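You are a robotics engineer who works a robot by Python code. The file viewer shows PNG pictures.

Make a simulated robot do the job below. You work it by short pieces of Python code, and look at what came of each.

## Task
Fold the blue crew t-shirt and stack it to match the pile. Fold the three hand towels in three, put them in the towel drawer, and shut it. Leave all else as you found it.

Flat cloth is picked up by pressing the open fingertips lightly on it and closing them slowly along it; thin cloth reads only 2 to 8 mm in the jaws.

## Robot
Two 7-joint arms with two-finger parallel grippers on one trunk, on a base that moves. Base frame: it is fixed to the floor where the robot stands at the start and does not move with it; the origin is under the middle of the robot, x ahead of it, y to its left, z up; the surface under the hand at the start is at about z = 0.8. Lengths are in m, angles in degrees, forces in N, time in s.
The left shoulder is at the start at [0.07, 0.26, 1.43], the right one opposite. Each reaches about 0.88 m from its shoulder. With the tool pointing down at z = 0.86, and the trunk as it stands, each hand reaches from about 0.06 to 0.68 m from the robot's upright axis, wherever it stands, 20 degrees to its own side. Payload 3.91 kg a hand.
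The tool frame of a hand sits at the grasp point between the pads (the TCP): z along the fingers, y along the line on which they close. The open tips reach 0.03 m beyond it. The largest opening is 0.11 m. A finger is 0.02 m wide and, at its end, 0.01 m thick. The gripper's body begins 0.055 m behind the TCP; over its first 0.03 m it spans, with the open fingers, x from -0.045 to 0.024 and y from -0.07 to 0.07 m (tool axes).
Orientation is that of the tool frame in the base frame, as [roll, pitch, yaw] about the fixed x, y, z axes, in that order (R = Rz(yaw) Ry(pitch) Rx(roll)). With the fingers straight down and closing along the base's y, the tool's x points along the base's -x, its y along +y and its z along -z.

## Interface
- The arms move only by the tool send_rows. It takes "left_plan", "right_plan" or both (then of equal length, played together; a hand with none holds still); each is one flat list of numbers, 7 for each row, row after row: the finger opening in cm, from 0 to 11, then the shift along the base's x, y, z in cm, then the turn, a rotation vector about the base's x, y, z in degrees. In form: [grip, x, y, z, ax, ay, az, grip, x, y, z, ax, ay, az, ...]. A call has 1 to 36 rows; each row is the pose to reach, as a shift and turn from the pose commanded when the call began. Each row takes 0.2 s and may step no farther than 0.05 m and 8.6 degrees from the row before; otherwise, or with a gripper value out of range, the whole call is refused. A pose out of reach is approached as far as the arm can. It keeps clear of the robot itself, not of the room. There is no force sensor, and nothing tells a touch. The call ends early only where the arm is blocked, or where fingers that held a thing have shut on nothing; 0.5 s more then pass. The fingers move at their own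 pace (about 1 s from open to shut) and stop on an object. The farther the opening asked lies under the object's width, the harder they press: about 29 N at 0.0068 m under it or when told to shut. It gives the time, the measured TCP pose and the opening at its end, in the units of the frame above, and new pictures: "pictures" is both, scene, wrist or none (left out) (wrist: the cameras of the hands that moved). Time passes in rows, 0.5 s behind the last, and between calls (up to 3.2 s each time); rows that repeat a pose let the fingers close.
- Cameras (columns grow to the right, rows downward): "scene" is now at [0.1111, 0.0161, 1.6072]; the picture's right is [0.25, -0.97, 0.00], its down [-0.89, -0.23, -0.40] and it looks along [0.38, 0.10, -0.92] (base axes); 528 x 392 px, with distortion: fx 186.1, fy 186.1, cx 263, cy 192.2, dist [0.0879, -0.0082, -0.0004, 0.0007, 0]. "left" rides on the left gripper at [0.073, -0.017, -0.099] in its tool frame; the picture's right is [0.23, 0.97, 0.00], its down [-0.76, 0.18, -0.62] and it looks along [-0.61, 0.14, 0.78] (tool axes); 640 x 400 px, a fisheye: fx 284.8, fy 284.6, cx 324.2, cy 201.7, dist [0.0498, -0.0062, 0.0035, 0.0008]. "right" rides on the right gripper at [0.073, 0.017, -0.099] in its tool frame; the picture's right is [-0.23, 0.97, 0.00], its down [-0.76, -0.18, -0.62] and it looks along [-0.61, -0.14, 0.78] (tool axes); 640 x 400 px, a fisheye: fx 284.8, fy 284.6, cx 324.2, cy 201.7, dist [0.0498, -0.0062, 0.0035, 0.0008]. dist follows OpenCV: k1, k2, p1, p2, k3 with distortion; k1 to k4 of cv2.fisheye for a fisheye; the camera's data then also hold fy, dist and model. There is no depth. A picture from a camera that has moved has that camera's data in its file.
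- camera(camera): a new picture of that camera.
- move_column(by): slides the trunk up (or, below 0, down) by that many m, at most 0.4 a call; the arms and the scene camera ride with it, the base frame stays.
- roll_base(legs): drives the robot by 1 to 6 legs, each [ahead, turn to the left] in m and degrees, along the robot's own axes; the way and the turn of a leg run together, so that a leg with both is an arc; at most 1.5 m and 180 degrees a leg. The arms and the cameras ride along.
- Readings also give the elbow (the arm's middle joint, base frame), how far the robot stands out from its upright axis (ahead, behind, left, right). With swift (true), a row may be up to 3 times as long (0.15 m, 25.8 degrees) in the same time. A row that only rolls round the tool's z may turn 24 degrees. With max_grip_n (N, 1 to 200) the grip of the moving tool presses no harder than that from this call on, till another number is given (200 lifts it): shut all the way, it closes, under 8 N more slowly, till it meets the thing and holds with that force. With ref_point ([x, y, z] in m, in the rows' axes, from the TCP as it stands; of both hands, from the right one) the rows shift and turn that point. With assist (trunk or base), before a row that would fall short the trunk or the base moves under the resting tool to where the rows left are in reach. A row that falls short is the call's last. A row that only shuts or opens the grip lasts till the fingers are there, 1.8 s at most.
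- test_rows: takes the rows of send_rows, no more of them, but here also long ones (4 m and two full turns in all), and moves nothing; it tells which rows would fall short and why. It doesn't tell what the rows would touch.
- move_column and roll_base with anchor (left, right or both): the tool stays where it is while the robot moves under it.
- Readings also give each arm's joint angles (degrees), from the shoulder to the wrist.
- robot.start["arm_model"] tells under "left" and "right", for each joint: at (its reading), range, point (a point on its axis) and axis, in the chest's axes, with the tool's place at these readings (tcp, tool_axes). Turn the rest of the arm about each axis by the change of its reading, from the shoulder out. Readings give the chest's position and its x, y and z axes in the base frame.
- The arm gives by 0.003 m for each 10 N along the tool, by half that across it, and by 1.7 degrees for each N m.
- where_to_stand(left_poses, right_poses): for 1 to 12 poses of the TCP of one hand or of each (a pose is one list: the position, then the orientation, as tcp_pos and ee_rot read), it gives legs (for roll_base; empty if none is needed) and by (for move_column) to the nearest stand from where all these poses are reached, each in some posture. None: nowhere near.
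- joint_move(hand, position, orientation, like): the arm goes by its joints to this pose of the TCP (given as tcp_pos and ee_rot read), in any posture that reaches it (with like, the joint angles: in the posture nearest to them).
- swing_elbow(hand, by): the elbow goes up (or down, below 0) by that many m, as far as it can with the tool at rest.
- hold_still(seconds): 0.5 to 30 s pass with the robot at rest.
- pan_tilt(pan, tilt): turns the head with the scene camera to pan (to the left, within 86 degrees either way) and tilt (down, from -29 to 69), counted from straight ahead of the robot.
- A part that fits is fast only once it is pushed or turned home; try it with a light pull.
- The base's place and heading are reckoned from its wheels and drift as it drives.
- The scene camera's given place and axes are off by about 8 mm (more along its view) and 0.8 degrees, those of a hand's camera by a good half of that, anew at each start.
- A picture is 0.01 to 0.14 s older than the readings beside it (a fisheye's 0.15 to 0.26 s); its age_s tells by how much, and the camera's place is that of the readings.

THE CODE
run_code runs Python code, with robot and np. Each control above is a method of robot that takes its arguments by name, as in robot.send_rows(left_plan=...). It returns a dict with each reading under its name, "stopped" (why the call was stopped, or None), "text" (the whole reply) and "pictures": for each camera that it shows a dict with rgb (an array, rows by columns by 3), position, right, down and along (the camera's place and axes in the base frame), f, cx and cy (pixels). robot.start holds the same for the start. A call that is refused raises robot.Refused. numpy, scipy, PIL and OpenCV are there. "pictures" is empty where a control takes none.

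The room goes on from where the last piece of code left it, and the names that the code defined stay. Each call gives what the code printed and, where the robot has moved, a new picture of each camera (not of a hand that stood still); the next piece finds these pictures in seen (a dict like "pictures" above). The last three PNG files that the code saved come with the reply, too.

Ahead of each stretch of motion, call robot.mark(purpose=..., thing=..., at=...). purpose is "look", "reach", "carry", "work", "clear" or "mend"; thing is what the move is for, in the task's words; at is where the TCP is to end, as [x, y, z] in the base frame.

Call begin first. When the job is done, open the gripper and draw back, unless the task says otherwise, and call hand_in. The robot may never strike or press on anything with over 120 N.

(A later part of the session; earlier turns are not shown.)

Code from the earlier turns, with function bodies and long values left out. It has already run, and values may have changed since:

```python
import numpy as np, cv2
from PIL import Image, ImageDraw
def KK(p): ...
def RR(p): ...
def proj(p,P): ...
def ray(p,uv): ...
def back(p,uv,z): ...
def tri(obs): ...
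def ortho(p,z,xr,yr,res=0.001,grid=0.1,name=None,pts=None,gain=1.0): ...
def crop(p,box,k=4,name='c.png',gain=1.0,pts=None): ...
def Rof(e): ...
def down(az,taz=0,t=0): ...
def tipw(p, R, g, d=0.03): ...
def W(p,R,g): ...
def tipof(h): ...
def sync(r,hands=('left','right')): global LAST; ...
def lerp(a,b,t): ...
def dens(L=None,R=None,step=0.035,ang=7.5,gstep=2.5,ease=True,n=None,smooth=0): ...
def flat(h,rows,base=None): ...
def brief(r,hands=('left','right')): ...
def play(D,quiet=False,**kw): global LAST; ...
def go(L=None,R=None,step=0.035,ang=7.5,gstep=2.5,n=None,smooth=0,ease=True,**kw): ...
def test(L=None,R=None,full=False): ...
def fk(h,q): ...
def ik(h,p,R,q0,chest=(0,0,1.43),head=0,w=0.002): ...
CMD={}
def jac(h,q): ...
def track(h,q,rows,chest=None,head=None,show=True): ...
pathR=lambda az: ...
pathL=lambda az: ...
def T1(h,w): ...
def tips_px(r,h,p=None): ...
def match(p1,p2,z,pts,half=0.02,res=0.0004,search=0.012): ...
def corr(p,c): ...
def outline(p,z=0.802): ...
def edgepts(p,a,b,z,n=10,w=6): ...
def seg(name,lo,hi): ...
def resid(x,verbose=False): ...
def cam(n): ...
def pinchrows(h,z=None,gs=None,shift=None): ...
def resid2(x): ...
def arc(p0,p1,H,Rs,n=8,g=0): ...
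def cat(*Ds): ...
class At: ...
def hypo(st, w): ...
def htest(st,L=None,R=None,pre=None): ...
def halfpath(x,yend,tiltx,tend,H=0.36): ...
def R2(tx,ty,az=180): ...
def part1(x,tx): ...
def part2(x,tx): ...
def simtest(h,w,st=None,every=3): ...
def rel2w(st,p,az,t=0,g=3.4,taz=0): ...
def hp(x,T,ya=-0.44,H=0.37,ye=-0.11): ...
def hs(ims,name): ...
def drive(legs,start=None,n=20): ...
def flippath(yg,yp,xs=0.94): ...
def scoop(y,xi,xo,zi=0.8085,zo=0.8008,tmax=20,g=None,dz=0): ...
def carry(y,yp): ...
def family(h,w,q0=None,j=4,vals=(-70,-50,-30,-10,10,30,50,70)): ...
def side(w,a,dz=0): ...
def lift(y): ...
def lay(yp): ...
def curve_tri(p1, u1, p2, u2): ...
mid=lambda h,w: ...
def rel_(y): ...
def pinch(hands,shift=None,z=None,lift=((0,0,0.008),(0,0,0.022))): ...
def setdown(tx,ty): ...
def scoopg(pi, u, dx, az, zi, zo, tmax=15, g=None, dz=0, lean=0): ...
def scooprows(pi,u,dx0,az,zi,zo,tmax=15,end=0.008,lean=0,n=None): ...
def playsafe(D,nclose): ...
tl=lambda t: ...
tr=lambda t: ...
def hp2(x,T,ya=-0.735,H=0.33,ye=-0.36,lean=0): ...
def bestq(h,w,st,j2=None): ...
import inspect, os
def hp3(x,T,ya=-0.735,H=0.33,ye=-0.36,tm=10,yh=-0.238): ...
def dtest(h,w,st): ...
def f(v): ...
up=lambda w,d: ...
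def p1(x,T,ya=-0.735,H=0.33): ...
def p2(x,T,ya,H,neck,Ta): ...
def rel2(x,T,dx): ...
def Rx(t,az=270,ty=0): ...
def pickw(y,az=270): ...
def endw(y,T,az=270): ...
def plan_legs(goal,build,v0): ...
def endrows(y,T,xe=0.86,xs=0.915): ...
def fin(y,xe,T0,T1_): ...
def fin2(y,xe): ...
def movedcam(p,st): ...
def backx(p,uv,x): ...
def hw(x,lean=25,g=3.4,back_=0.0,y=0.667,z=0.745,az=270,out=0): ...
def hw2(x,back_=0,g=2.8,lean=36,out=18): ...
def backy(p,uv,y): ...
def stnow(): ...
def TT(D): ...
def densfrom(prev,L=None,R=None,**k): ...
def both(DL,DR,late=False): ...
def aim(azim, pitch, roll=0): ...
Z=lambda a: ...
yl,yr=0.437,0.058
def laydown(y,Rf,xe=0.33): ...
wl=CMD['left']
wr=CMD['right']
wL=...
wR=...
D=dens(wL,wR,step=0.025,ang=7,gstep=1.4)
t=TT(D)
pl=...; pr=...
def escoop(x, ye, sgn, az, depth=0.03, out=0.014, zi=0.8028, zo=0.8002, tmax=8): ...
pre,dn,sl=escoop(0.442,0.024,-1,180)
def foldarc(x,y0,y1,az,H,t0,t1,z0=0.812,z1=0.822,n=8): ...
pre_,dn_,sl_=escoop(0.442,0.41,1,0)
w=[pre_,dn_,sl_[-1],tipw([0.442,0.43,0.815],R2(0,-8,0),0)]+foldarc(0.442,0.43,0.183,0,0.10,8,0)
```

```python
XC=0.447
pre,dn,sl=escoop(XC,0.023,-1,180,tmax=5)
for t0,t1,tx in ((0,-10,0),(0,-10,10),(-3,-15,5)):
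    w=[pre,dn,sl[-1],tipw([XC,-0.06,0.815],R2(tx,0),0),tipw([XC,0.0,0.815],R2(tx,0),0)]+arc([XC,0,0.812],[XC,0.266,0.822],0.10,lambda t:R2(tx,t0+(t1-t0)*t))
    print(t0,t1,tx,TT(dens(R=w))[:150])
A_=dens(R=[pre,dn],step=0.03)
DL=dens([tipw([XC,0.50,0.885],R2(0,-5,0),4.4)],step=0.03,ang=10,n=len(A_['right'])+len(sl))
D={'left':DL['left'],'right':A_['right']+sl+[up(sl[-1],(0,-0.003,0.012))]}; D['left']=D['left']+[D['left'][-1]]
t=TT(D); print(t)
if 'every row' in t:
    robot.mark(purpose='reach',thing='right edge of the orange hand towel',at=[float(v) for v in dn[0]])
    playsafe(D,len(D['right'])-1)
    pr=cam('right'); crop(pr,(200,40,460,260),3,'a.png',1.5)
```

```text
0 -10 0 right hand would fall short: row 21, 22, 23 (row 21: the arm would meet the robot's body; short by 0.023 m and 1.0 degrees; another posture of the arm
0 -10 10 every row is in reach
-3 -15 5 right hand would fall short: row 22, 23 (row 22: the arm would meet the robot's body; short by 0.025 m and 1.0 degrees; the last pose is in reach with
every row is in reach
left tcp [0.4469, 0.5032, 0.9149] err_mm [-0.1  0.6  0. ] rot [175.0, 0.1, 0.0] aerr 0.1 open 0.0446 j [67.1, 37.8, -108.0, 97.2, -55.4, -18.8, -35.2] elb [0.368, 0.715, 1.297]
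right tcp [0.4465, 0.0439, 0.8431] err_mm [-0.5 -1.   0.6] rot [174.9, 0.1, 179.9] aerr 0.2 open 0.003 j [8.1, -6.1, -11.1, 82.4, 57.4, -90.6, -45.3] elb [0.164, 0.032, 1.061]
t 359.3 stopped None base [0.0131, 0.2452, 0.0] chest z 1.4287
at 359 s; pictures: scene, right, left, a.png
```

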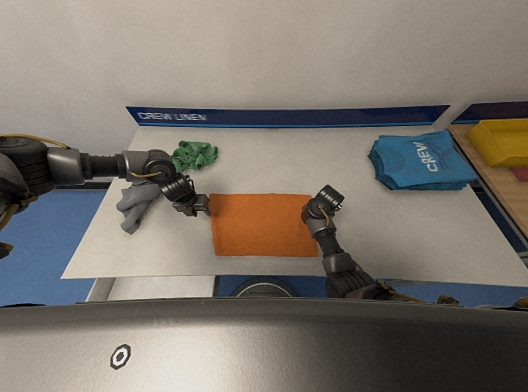

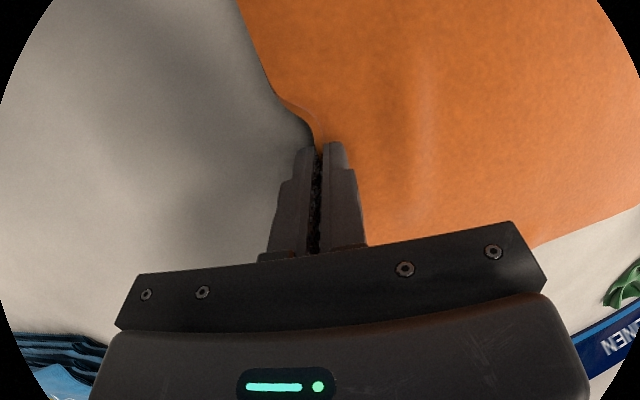

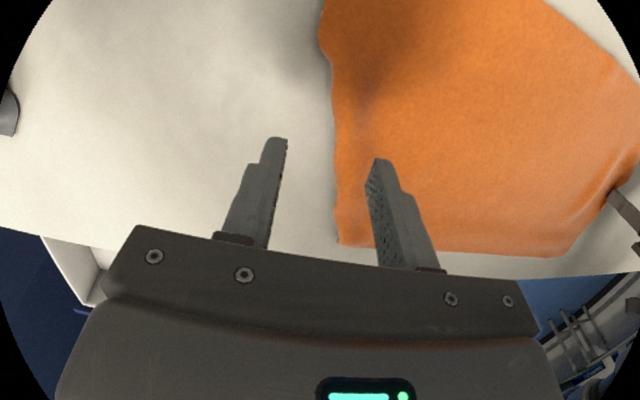

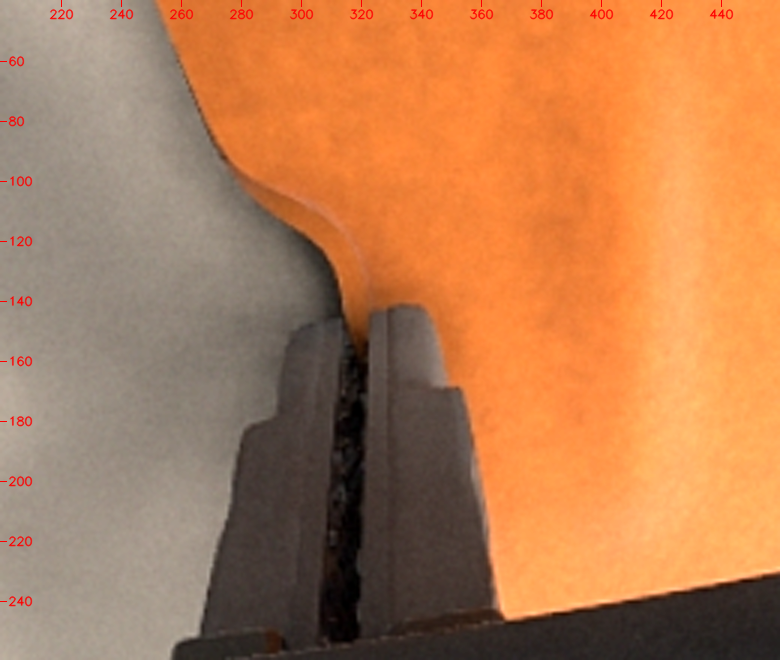

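```python
w=tipw([XC,-0.075,0.815],R2(6,3),0)
robot.mark(purpose='work',thing='orange hand towel (roll out the tucked corner)',at=[float(v) for v in w[0]])
go([tipw([XC,0.44,0.875],R2(0,-5,0),4.4)],[w],step=0.022)
S=cam('scene'); pl=cam('left'); ortho(S,0.805,(0.22,0.8),(-0.15,0.55),0.0007,grid=0.05,name='a.png',gain=1.2);
```

```text
left tcp [0.4474, 0.4427, 0.9044] err_mm [ 0.4  0.1 -0.5] rot [175.1, 0.1, 0.0] aerr 0.1 open 0.0446 j [65.3, 29.5, -106.9, 94.3, -57.2, -20.9, -29.8] elb [0.389, 0.667, 1.278]
right tcp [0.4441, -0.0773, 0.8455] err_mm [ 0.2 -0.7  0.7] rot [177.1, 6.0, 179.6] aerr 0.2 open 0.003 j [6.4, -5.9, 10.9, 87.6, 48.7, -86.0, -58.9] elb [0.154, 0.018, 1.059]
t 361.4 stopped None base [0.0131, 0.2452, 0.0] chest z 1.4298
at 361 s; pictures: scene, right, left, a.png
```

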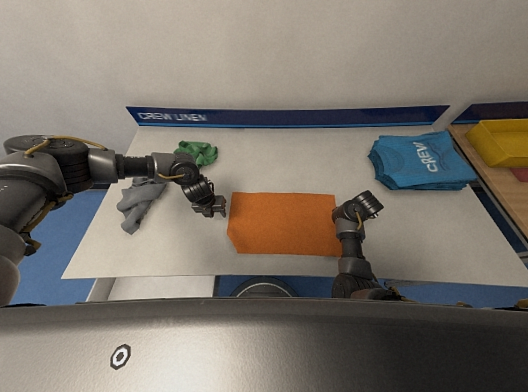

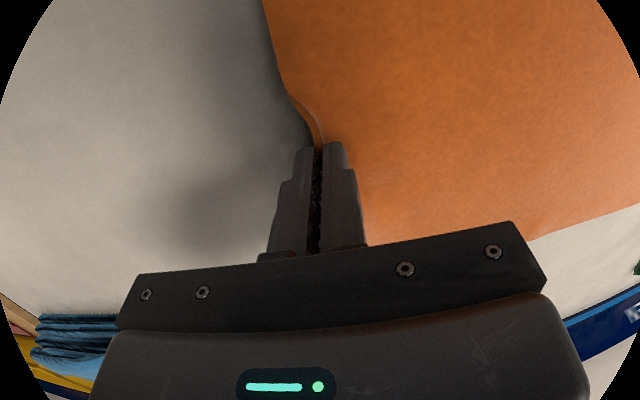

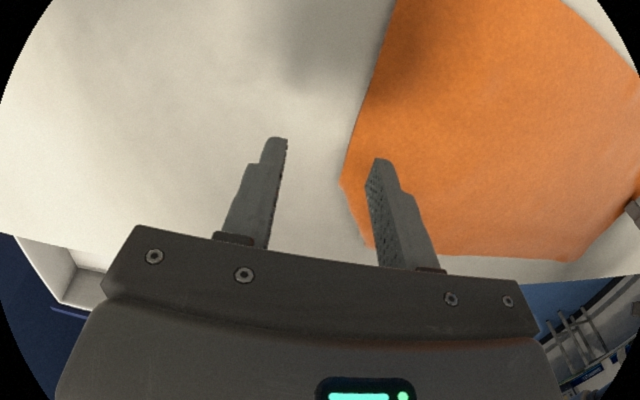

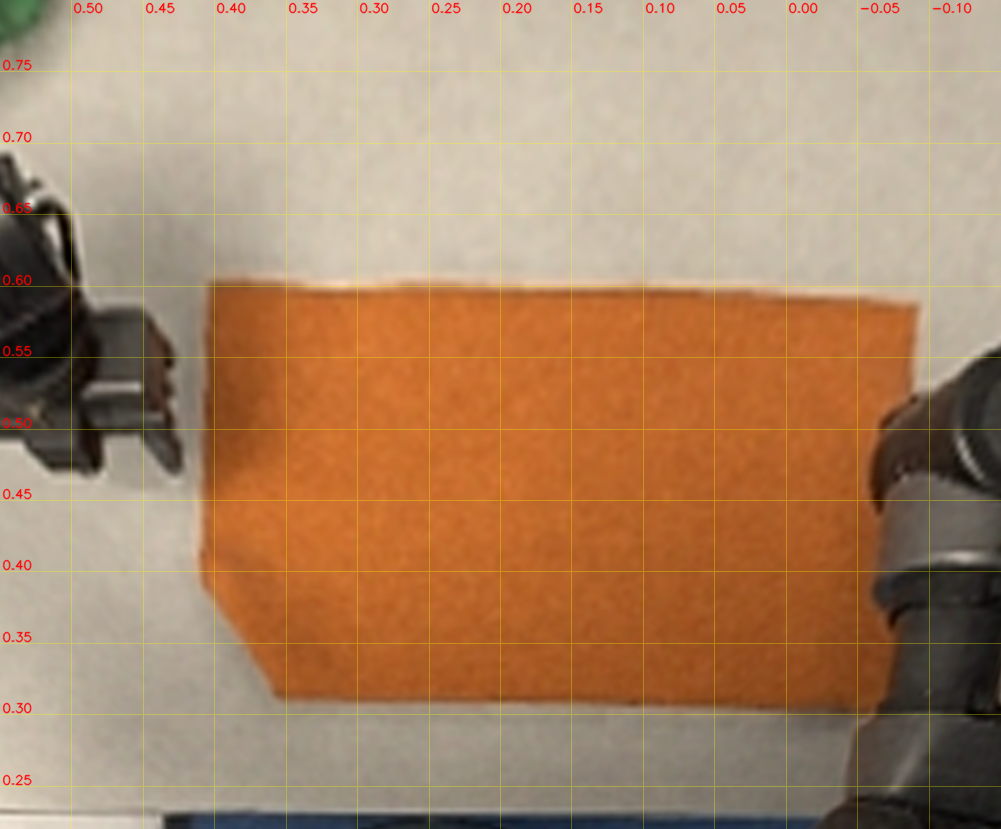

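```python
import time; print(os.cpu_count())
import scipy.sparse as sp
class Cloth:
    def __init__(s,Lx=0.30,Ly=0.50,h=0.02,c=0.03,shear=0.3):
        s.nu=int(round(Lx/h))+1; s.nv=int(round(Ly/h))+1; s.h=h; n=s.nu*s.nv; I=np.arange(n).reshape(s.nu,s.nv); s.I=I
        U,V=np.meshgrid(np.arange(s.nu)*h,np.arange(s.nv)*h,indexing='ij'); s.x=np.c_[U.ravel(),V.ravel(),np.zeros(n)]; s.uv=s.x[:,:2].copy(); s.v=np.zeros_like(s.x)
        E=[(I[1:],I[:-1],1),(I[:,1:],I[:,:-1],1),(I[1:,1:],I[:-1,:-1],shear),(I[1:,:-1],I[:-1,1:],shear)]
        a=np.concatenate([e[0].ravel() for e in E]); b=np.concatenate([e[1].ravel() for e in E]); s.k=np.concatenate([np.full(e[0].size,e[2]) for e in E])*600/h**2
        m=len(a); s.D=sp.csr_matrix((np.r_[np.ones(m),-np.ones(m)],(np.r_[np.arange(m),np.arange(m)],np.r_[a,b])),shape=(m,n)); s.Dt=s.D.T.tocsr(); s.l0=np.linalg.norm(s.D@s.x,axis=1)
        def st(idx,w):
            m=idx[0].size; return sp.csr_matrix((np.concatenate([np.full(m,x) for x in w]),(np.tile(np.arange(m),len(w)),np.concatenate([i.ravel() for i in idx]))),shape=(m,n))
        A=st([I[2:],I[1:-1],I[:-2]],[1,-2,1]); B=st([I[:,2:],I[:,1:-1],I[:,:-2]],[1,-2,1]); C=st([I[1:,1:],I[:-1,:-1],I[1:,:-1],I[:-1,1:]],[1,1,-1,-1])
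        s.K=((A.T@A+B.T@B+2*C.T@C)*(9.81*c**3/h**4)).tocsr()
        w=np.ones((s.nu,s.nv)); w[[0,-1]]*=0.6; w[:,[0,-1]]*=0.6; s.im=1/w.ravel()[:,None]
    def run(s,T,grip=None,dt=2.5e-4,mu=0.55,damp=1.5,snap=0):
        out=[]; N=int(T/dt)
        for i in range(N):
            d=s.D@s.x; l=np.sqrt((d*d).sum(1)); dn=d/l[:,None]; dv=((s.D@s.v)*dn).sum(1)
            f=-(s.Dt@(dn*(s.k*(l-s.l0+1e-4*dv))[:,None]))-s.K@(s.x+0.004*s.v)
            s.v+=dt*(f*s.im-damp*s.v); s.v[:,2]-=9.81*dt
            hit=s.x[:,2]+dt*s.v[:,2]<0
            if hit.any():
                jn=-s.x[hit,2]/dt-s.v[hit,2]; vt=s.v[hit,:2]; sp_=np.sqrt((vt*vt).sum(1))+1e-12
                s.v[hit,:2]=vt*np.maximum(0,1-mu*jn/sp_)[:,None]; s.v[hit,2]+=jn
            if grip is not None:
                idx,P=grip((i+1)*dt); s.v[idx]=(P-s.x[idx])/dt
            s.x+=dt*s.v
            if snap and (i+1)%(N//snap)==0: out.append(s.x.copy())
        return out
def drawc(C,xs,box=(-0.08,0.38,-0.08,0.4),k=520):
    ims=[]
    for x in xs:
        im=np.full((int((box[1]-box[0])*k),int((box[3]-box[2])*k),3),235,np.uint8); X=x.reshape(C.nu,C.nv,3)
        Q=np.stack([X[:-1,:-1],X[1:,:-1],X[1:,1:],X[:-1,1:]],2).reshape(-1,4,3); nz=np.cross(Q[:,2]-Q[:,0],Q[:,3]-Q[:,1]); nz=nz[:,2]/np.linalg.norm(nz,axis=1)
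        vv=np.tile(np.arange(C.nv-1),C.nu-1)
        for j in np.argsort(Q[:,:,2].mean(1)-vv*2e-4):
            p=np.c_[(box[3]-Q[j,:,1])*k,(box[1]-Q[j,:,0])*k].astype(np.int32); a=0.5+0.5*abs(nz[j])
            cv2.fillConvexPoly(im,p,[int(a*c) for c in ((230,130,40) if nz[j]>0 else (60,130,230))]); cv2.polylines(im,[p],True,(60,60,60),1)
        ims.append(im)
    return np.hstack(ims)
def foldsim(c,H,T,us=(7,8),shear=0.3,span=0.28,skew=0,snap=5):
    C=Cloth(c=c,shear=shear); idx=np.r_[C.I[list(us),0],C.I[list(us),1]]; u=C.uv[idx,0]; lip=(C.uv[idx,1]<0.01)*0.02
    def pose(y,z,a): return idx,np.c_[u,y-lip*np.cos(a),z+lip*np.sin(a)]
    C.run(0.4,lambda t:pose(0.02,0.012*min(1,t/0.3),np.pi/2*min(1,t/0.3)))
    def g(t):
        s_=min(1,t/T); s_=s_*s_*(3-2*s_)*0.5+0.5*s_; th=np.pi*s_
        return pose(0.02+span*(1-np.cos(th))/2,0.012+0.005*s_+H*np.sin(th)*(1+skew*np.cos(th)),np.pi/2)
    o=C.run(T,g,snap=snap); C.run(0.3,lambda t:g(T)); C.run(0.5); return C,o[1:]+[C.x.copy()]
t0=time.time(); rows=[]
for c,H,T in ((0.028,0.06,1.6),(0.028,0.12,1.6),(0.02,0.06,1.6),(0.02,0.12,1.6)):
    C,o=foldsim(c,H,T); rows.append(drawc(C,o))
Image.fromarray(np.vstack(rows)).save('a.png'); print(time.time()-t0)
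```

```text
2
7.253081798553467
at 361 s; pictures: a.png
```

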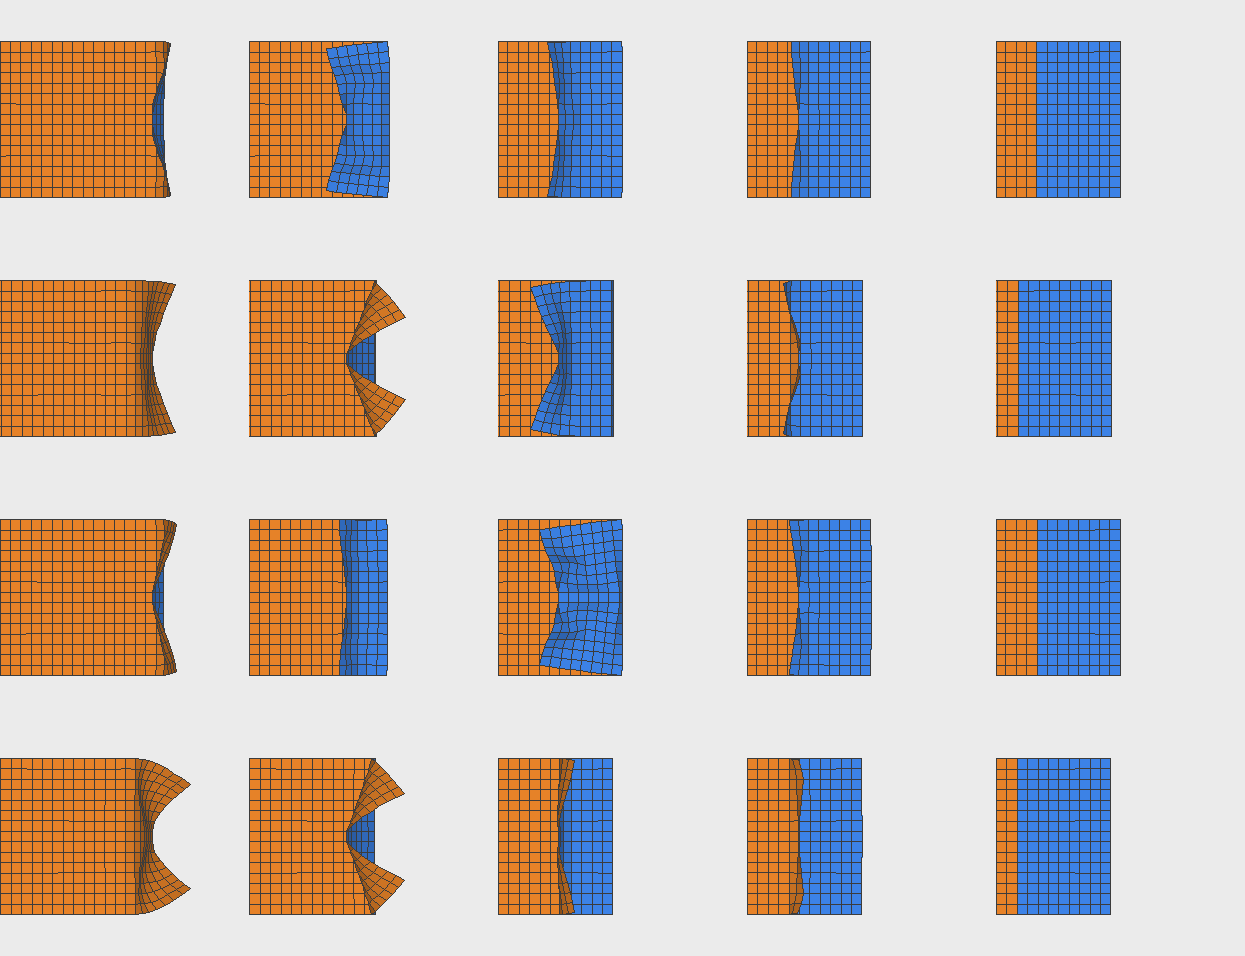

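```python
t0=time.time(); rows=[]
for c,H,T,sh in ((0.02,0.035,1.6,0.005),(0.02,0.06,1.6,0.005),(0.02,0.085,1.6,0.005),(0.014,0.06,1.6,0.002),(0.028,0.06,1.6,0.005)):
    C,o=foldsim(c,H,T,shear=sh); rows.append(drawc(C,o,box=(-0.04,0.34,-0.08,0.4)))
Image.fromarray(np.vstack(rows)).save('a.png'); print(time.time()-t0)
```

```text
9.110995769500732
at 361 s; pictures: a.png
```

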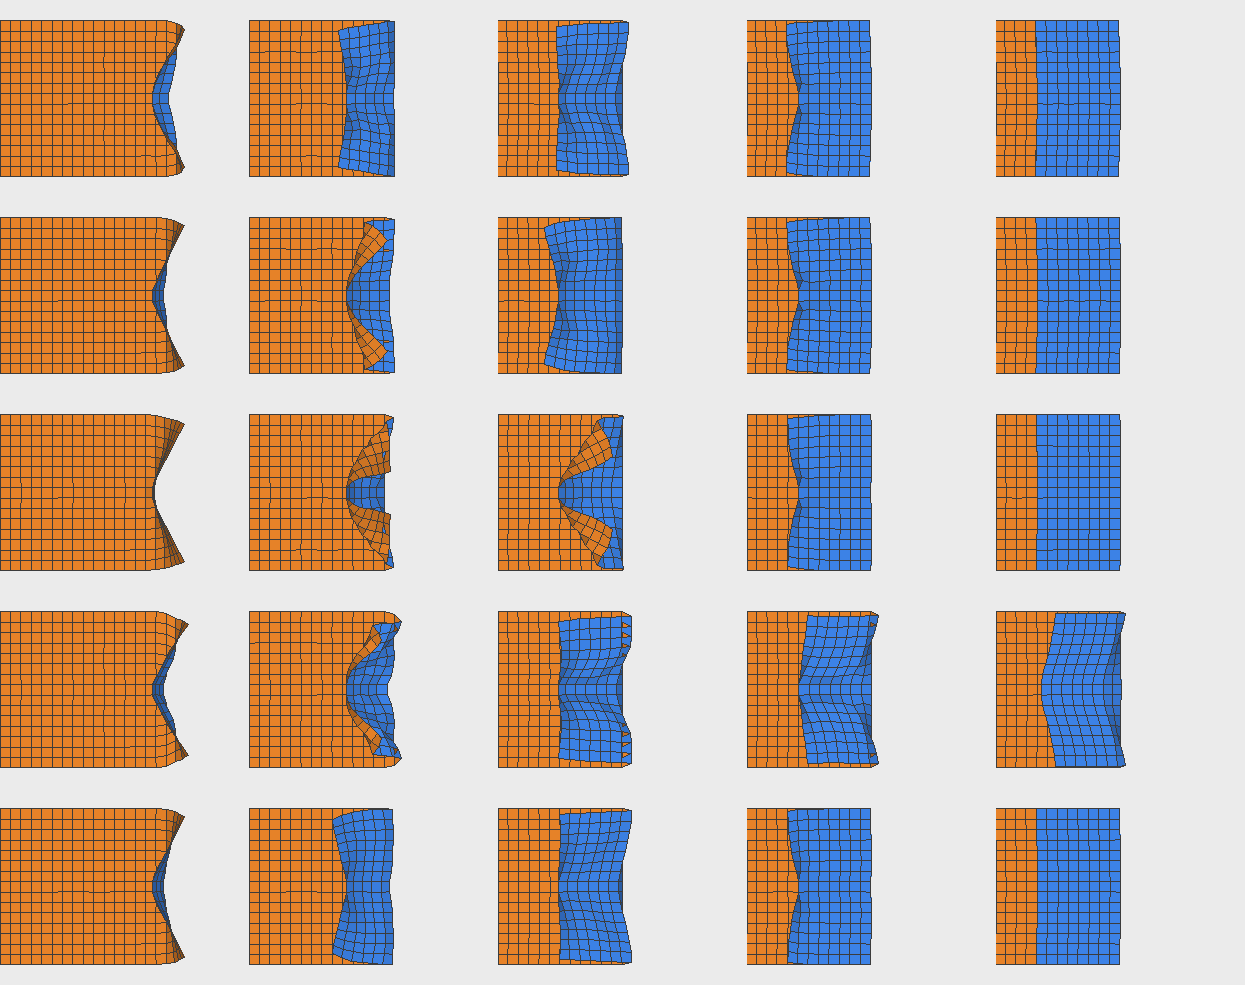

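```python
w=arc([XC,-0.075,0.815],[XC+0.006,0.203,0.818],0.055,lambda t:R2(6+4*t,3-15*t),n=10)
D=dens(R=w,step=0.032); t=TT(D); print(t,len(D['right']))
if 'every row' in t:
    robot.mark(purpose='work',thing='orange hand towel (fold the first third)',at=[float(v) for v in w[-1][0]])
    play(D)
    S=cam('scene'); pl=cam('left'); pr=cam('right'); hs([ortho(S,0.808,(0.25,0.68),(-0.02,0.46),0.0008,grid=0.05,gain=1.2),ortho(pl,0.808,(0.25,0.68),(-0.02,0.46),0.0008,grid=0.05,gain=1.1)],'a.png')
```

```text
every row is in reach 12
right tcp [0.4474, 0.208, 0.8473] err_mm [-0.4 -1.1  0.4] rot [-168.0, 9.7, -177.8] aerr 0.2 open 0.003 j [18.1, -1.4, -58.5, 74.6, 26.7, -89.7, 29.1] elb [0.214, 0.021, 1.075]
t 365.0 stopped None base [0.0131, 0.2452, 0.0] chest z 1.4292
at 365 s; pictures: scene, right, a.png
```

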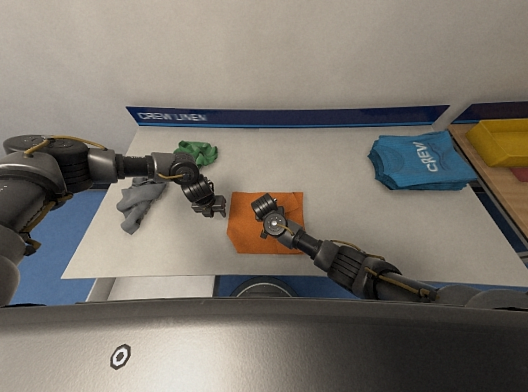

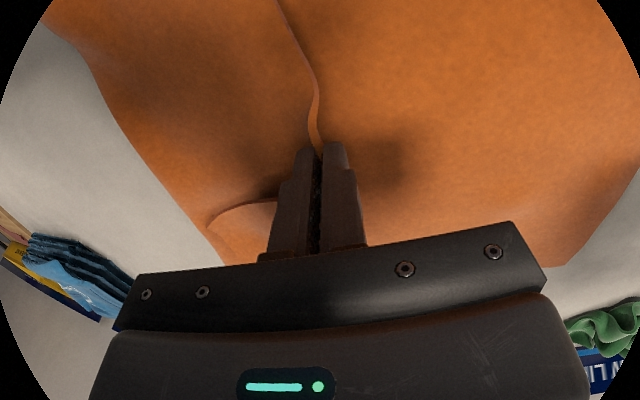

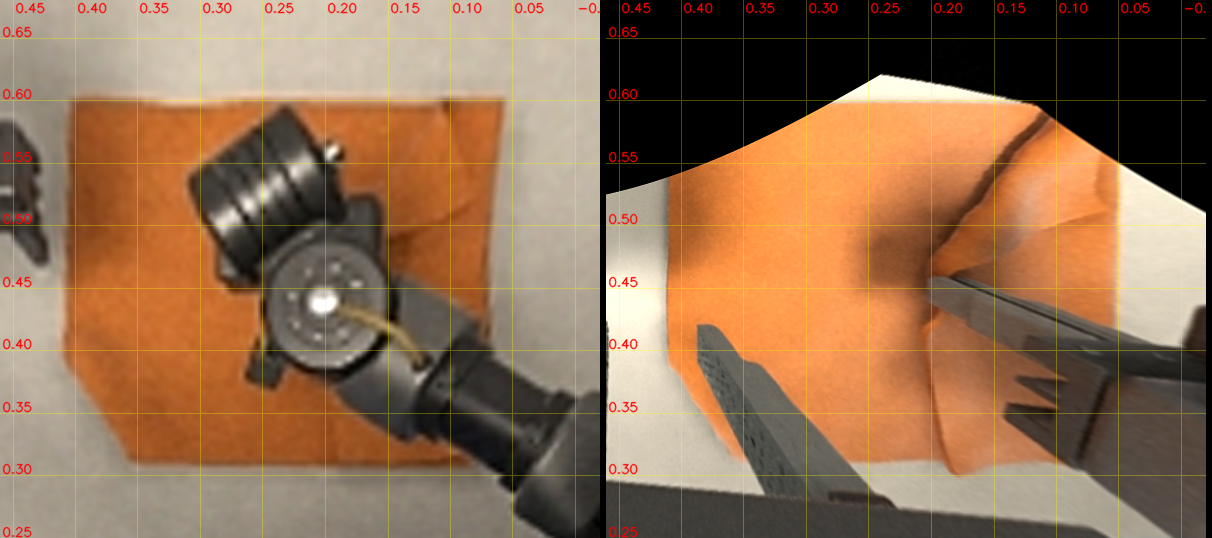

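```python
crop(pl,(400,0,640,260),4,'a.png',1.2); crop(pr,(150,130,330,290),5,'b.png',1.6); crop(S,(222,182,315,262),10,'c.png',1.4);
```

```text
at 365 s; pictures: a.png, b.png, c.png
```

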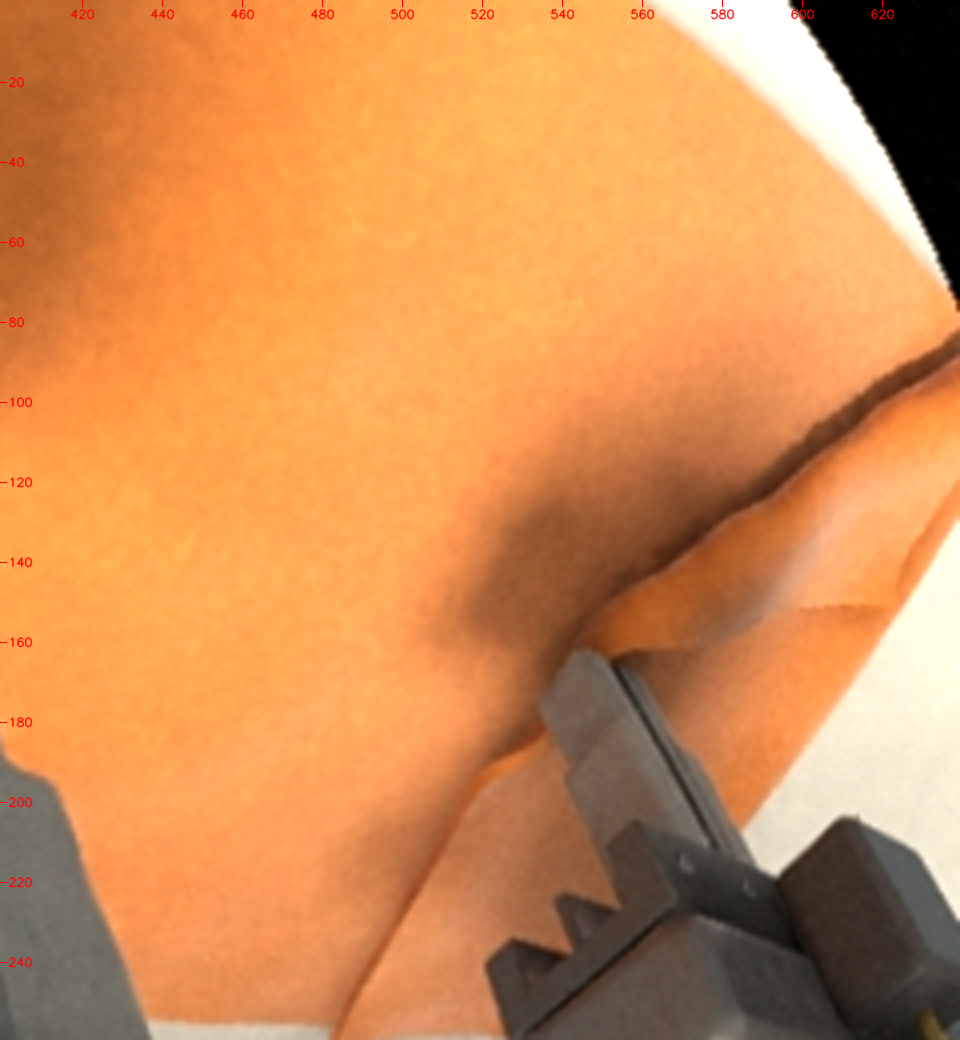

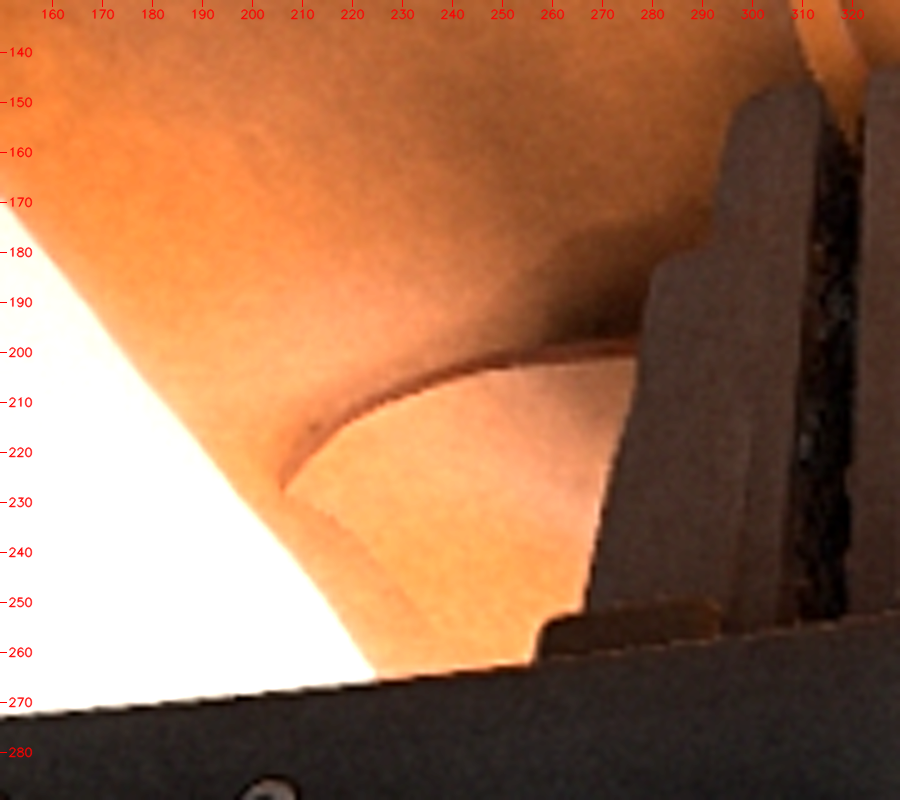

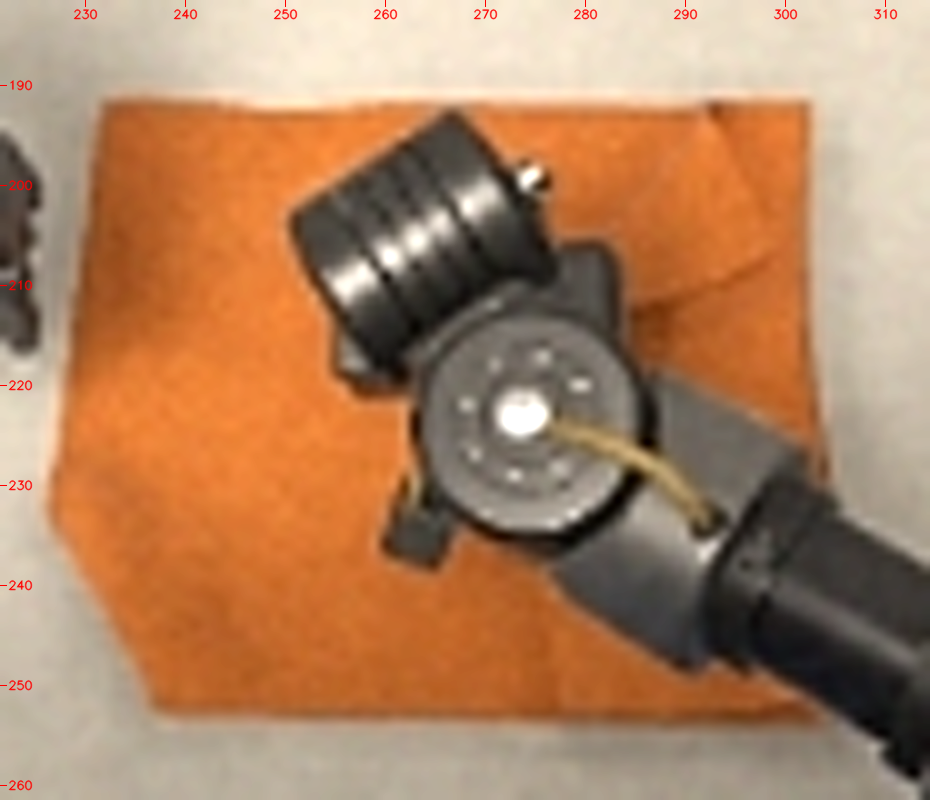

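```python
print(tri([(S,(299,207.5)),(pr,(206,228))]),back(pl,(623,151),0.812))
p0=tipof('right'); Rr=R2(6,-3)
wR=[tipw(p0+[0,0.002,-0.003],R2(10,-12),2.4),tipw(p0+[0.0,0.012,0.018],R2(9,-10),2.4),tipw([0.50,0.12,0.85],R2(7,-5),1.0),tipw([0.527,0.080,0.83],Rr,0),tipw([0.527,0.080,0.8100],Rr,0)]
DR=dens(R=wR,step=0.025,gstep=1.2)
pre,dn,sl=escoop(0.455,0.408,1,0,zi=0.802,tmax=5)
DL=dens([pre,dn],step=0.02)
D=both(DL,DR,late=True)
st2=densfrom(D,R=[tipw([0.565,0.15,0.8092],Rr,0),tipw([0.602,0.222,0.8085],Rr,0),tipw([0.602,0.226,0.835],Rr,0)],step=0.02)
D2=both({'left':sl},st2)
print(TT(cat(D,D2)),len(D['left']),len(D2['left']))
robot.mark(purpose='mend',thing='far corner of the orange hand towel (stroke it open)',at=[0.6,0.223,0.84])
play(D)
```

```text
(array([0.5101, 0.0868, 0.8243]), [[-0.4, -0.5], [-2.5, -2.3]]) [0.5129 0.0655 0.812 ]
every row is in reach 12 11
left tcp [0.4548, 0.4017, 0.8323] err_mm [-0.2  0.5  1.2] rot [177.5, -0.2, 0.0] aerr 0.3 open 0.0446 j [59.2, 18.2, -110.3, 76.6, -51.5, -20.4, -34.3] elb [0.392, 0.597, 1.233]
right tcp [0.5231, 0.0805, 0.8411] err_mm [-0.8 -1.1  1.3] rot [-176.8, 6.2, -179.6] aerr 0.3 open 0.0 j [15.1, -2.0, -19.7, 72.5, 14.2, -82.4, 5.4] elb [0.208, 0.009, 1.073]
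t 368.0 stopped None base [0.0131, 0.2452, 0.0] chest z 1.4305
at 368 s; pictures: scene, right, left
```

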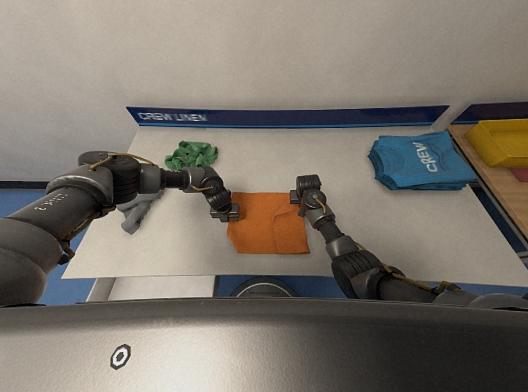

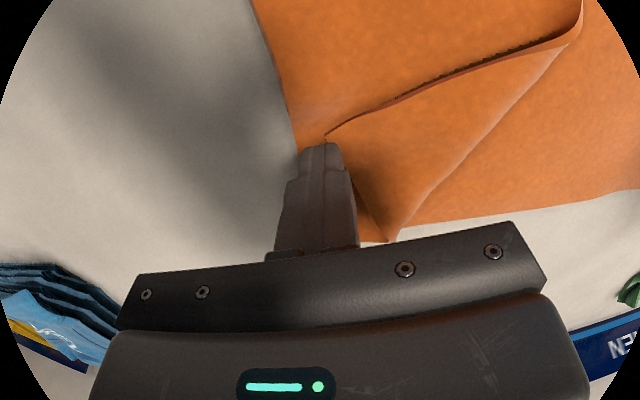

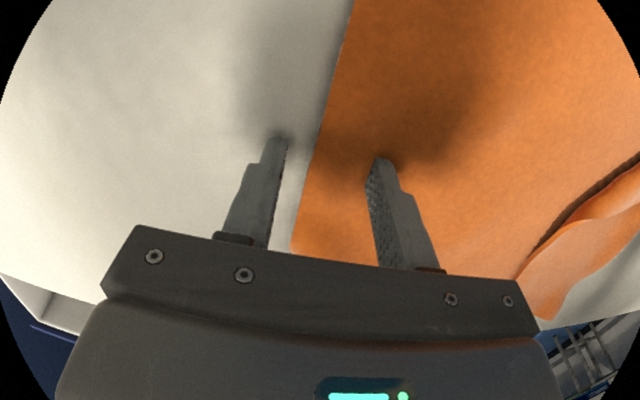

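```python
st2=dens(R=[tipw([0.562,0.15,0.8098],Rr,0),tipw([0.598,0.225,0.8088],Rr,0),tipw([0.598,0.228,0.84],Rr,0)],step=0.02)
D2=both({'left':sl},st2)
try: play(D2)
except RuntimeError: print('interrupted')
S=cam('scene'); pl=cam('left'); pr=cam('right'); hs([ortho(S,0.808,(0.25,0.68),(-0.02,0.46),0.0008,grid=0.05,gain=1.2),ortho(pl,0.808,(0.25,0.68),(-0.02,0.46),0.0008,grid=0.05,gain=1.1)],'a.png')
```

```text
left tcp [0.4551, 0.3828, 0.8334] err_mm [ 0.1 -0.3  2.9] rot [175.1, -0.1, -0.1] aerr 0.2 open 0.0038 j [58.9, 17.4, -109.3, 76.4, -50.4, -19.6, -34.7] elb [0.392, 0.591, 1.229]
right tcp [0.5948, 0.2285, 0.8697] err_mm [-0.1 -1.1 -0.1] rot [-177.1, 6.0, -179.7] aerr 0.1 open 0.0 j [36.9, -13.0, -29.6, 39.9, -9.2, -74.2, 40.3] elb [0.322, 0.086, 1.154]
t 372.2 stopped None base [0.0131, 0.2452, 0.0] chest z 1.4293
at 372 s; pictures: scene, right, left, a.png
```

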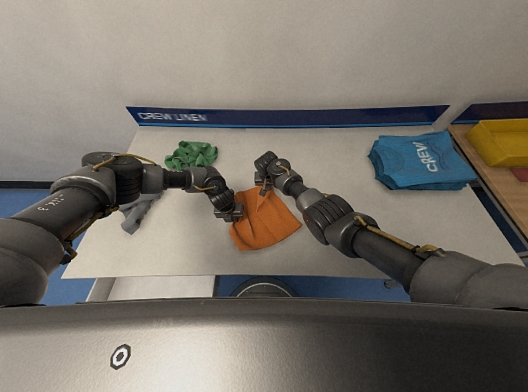

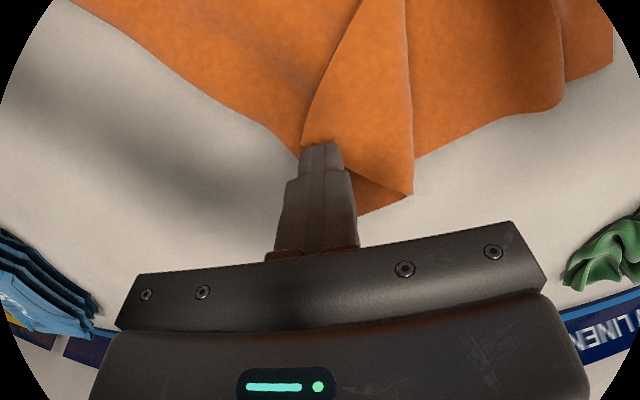

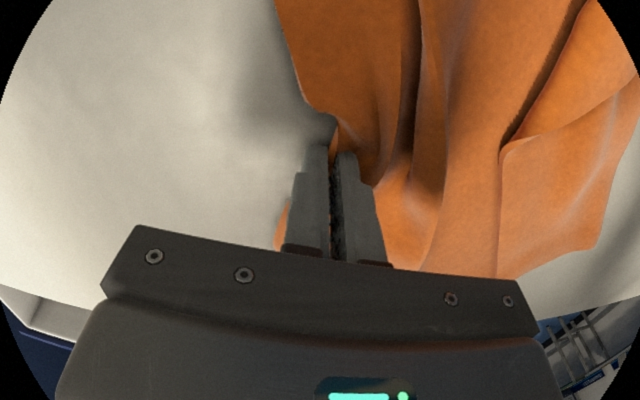

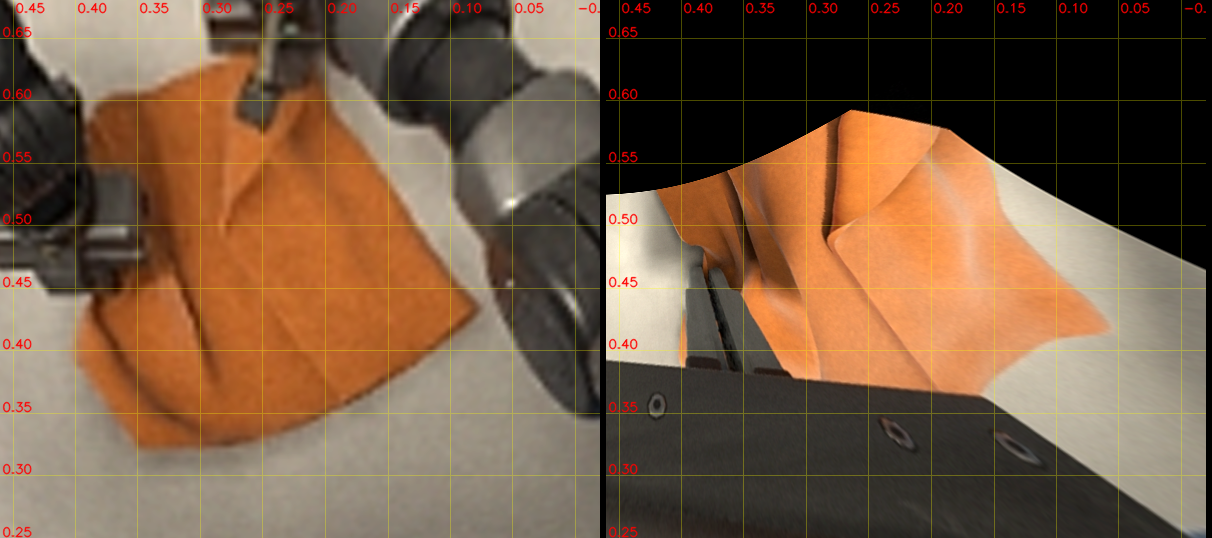

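```python
wL=[tipw([0.452,0.40,0.825],R2(0,-5,0),0),tipw([0.44,0.53,0.82],R2(0,-5,0),0)]
wR=[tipw([0.56,0.20,0.885],R2(8,-3),3.5)]
robot.mark(purpose='mend',thing='orange hand towel (draw the pleats out)',at=[float(v) for v in wL[-1][0]])
D=both(dens(wL,step=0.025),dens(R=wR,step=0.015)); print(TT(D)); play(D)
S=cam('scene'); pl=cam('left'); pr=cam('right'); hs([ortho(S,0.808,(0.25,0.70),(0.08,0.62),0.0008,grid=0.05,gain=1.2),ortho(pr,0.808,(0.25,0.70),(0.08,0.62),0.0008,grid=0.05,gain=1.3)],'a.png')
```

```text
every row is in reach
left tcp [0.4401, 0.5329, 0.8499] err_mm [0.1 0.3 0. ] rot [175.1, 0.0, 0.0] aerr 0.1 open 0.0038 j [61.2, 37.6, -111.9, 86.9, -44.9, -17.0, -45.1] elb [0.353, 0.714, 1.266]
right tcp [0.5557, 0.2016, 0.9148] err_mm [-0.1  0.   0.1] rot [-177.1, 7.8, -179.7] aerr 0.3 open 0.035 j [25.5, -7.1, -28.7, 70.2, -12.0, -90.5, 41.2] elb [0.267, 0.047, 1.104]
t 374.9 stopped None base [0.0131, 0.2452, 0.0] chest z 1.4295
at 375 s; pictures: scene, right, left, a.png
```

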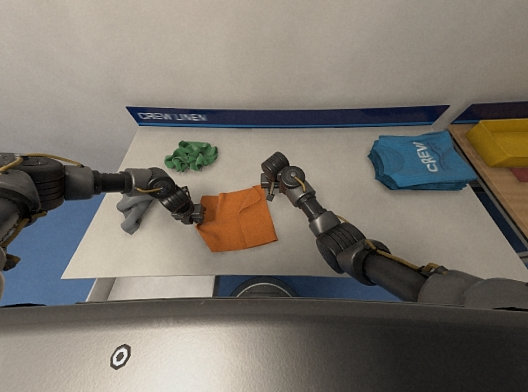

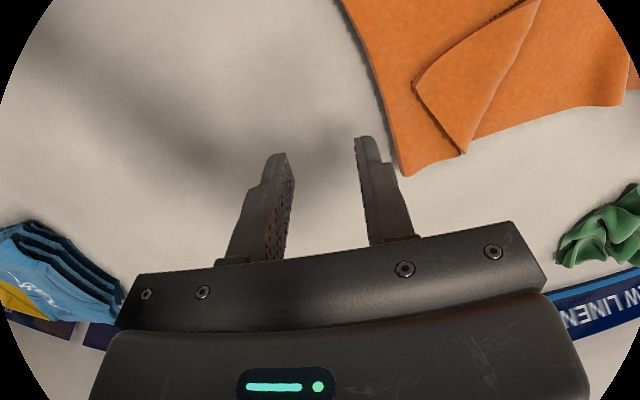

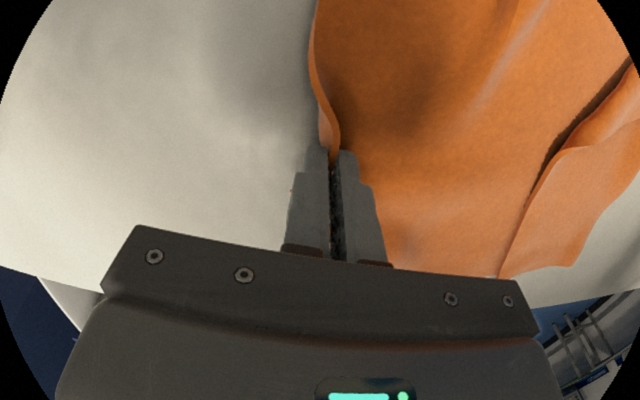

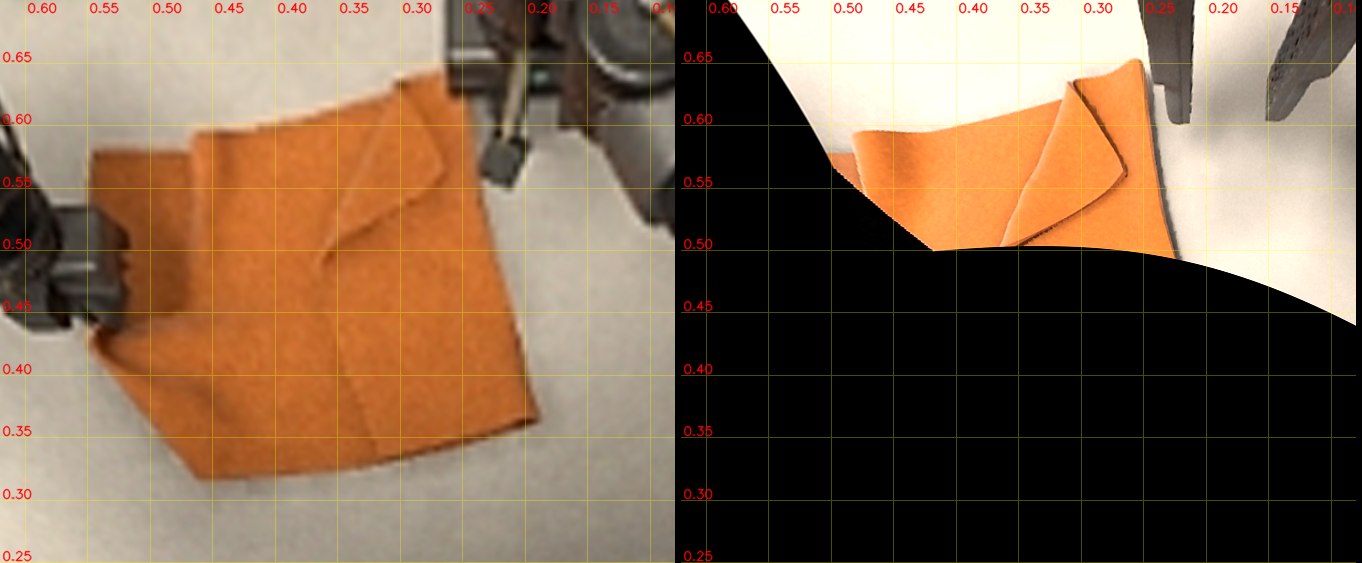

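```python
ST=(0.0131,0.2452,36,0)
print('far-left corner',back(S,proj(S,[0.58,0.548,0.808]),0.803))
def gscoop(pe,u,az,depth=0.028,out=0.014,zi=0.802,zo=0.8002,tmax=5,lean=0,dz=0.035,n=5):
    # pe: point on the edge; u: azimuth pointing out of the cloth
    d=np.array([np.cos(np.radians(u)),np.sin(np.radians(u))]); P=np.array(pe)-depth*d; dx=depth+out
    return scoopg(P,u,dx,az,zi,zo,dz=dz,lean=lean),scoopg(P,u,dx,az,zi,zo,lean=lean),scooprows(P,u,dx,az,zi,zo+0.0004,tmax=tmax,end=0.005,n=n,lean=lean)
for ln in (10,-10):
    pre,dn,sl=gscoop((0.562,0.549),90,180,lean=ln,dz=0.06); print(ln,dn[1].apply([0,0,1]).round(2),htest(ST,R=[pre,dn,sl[-1]])[:150])
p0=tipof('left')
wL=[tipw(p0+[0,0.002,-0.008],R2(0,-5,0),2.6),tipw(p0+[0,0.02,0.0],R2(0,-5,0),3.0),tipw([0.44,0.53,0.90],down(40,0,10),4.2)]
print(TT(dens(wL)))
```

```text
far-left corner [0.5828 0.5499 0.803 ]
10 [-0.17 -0.04 -0.98] right hand would fall short: row 1, 2, 3 (row 1: the arm is stretched; short by 0.01 m and 4.0 degrees; the last pose is in reach with the trunk moved
-10 [ 0.17 -0.04 -0.98] right hand would fall short: row 2 (row 2: the arm is stretched; short by 0.009 m and 0.0 degrees; another posture of the arm reaches the last pose; w
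every row is in reach
at 375 s; pictures: scene
```

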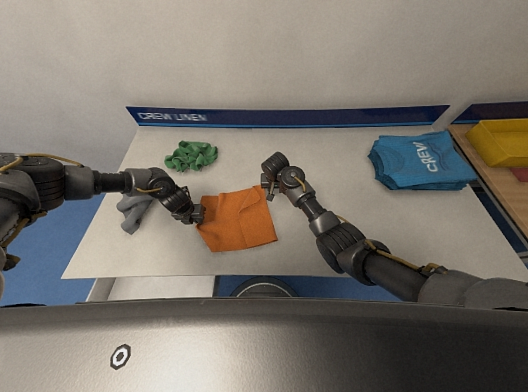

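```python
e_=drive([[0.075,36]]); ST=(e_[0],e_[1],e_[2],0)
pre,dn,sl=gscoop((0.562,0.55),90,180,lean=-3,dz=0.07); t=htest(ST,R=[pre,dn,sl[-1]]); print(t)
D=both(dens(wL,step=0.03,gstep=1.5),dens(R=hypo(ST,[pre]),step=0.02)); t2=TT(D); print(t2)
if 'every row' in t and 'every row' in t2:
    robot.mark(purpose='mend',thing='far corner of the orange hand towel (take it anew by its short edge)',at=[float(v) for v in dn[0]])
    play(D,quiet=True); r=robot.roll_base(legs=[[0.075,36]]); sync(r); brief(r)
    S=cam('scene'); pr=cam('right'); hs([ortho(S,0.803,(0.25,0.70),(0.15,0.65),0.0008,grid=0.05,gain=1.2),ortho(pr,0.803,(0.42,0.70),(0.40,0.65),0.0005,grid=0.05,gain=1.3)],'a.png')
```

```text
end [ 0.083  0.268 36.   ] mast max x 0.107 nearest leg 0.712
every row is in reach
every row is in reach
left tcp [0.2513, 0.7486, 0.9295] err_mm [0. 0. 0.] rot [173.5, -7.6, 77.2] aerr 0.0 open 0.0418 j [63.6, 43.5, -104.2, 107.6, -57.2, -36.0, 6.5] elb [0.048, 0.866, 1.291]
right tcp [0.5573, 0.5504, 0.9016] err_mm [0. 0. 0.] rot [-177.7, 3.2, -179.2] aerr 0.0 open 0.0411 j [27.8, -9.8, -26.2, 62.3, 4.5, -92.1, 59.0] elb [0.405, 0.282, 1.114]
t 380.0 stopped None base [0.0821, 0.2674, 36.9] chest z 1.4286
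at 380 s; pictures: scene, right, left, a.png
```

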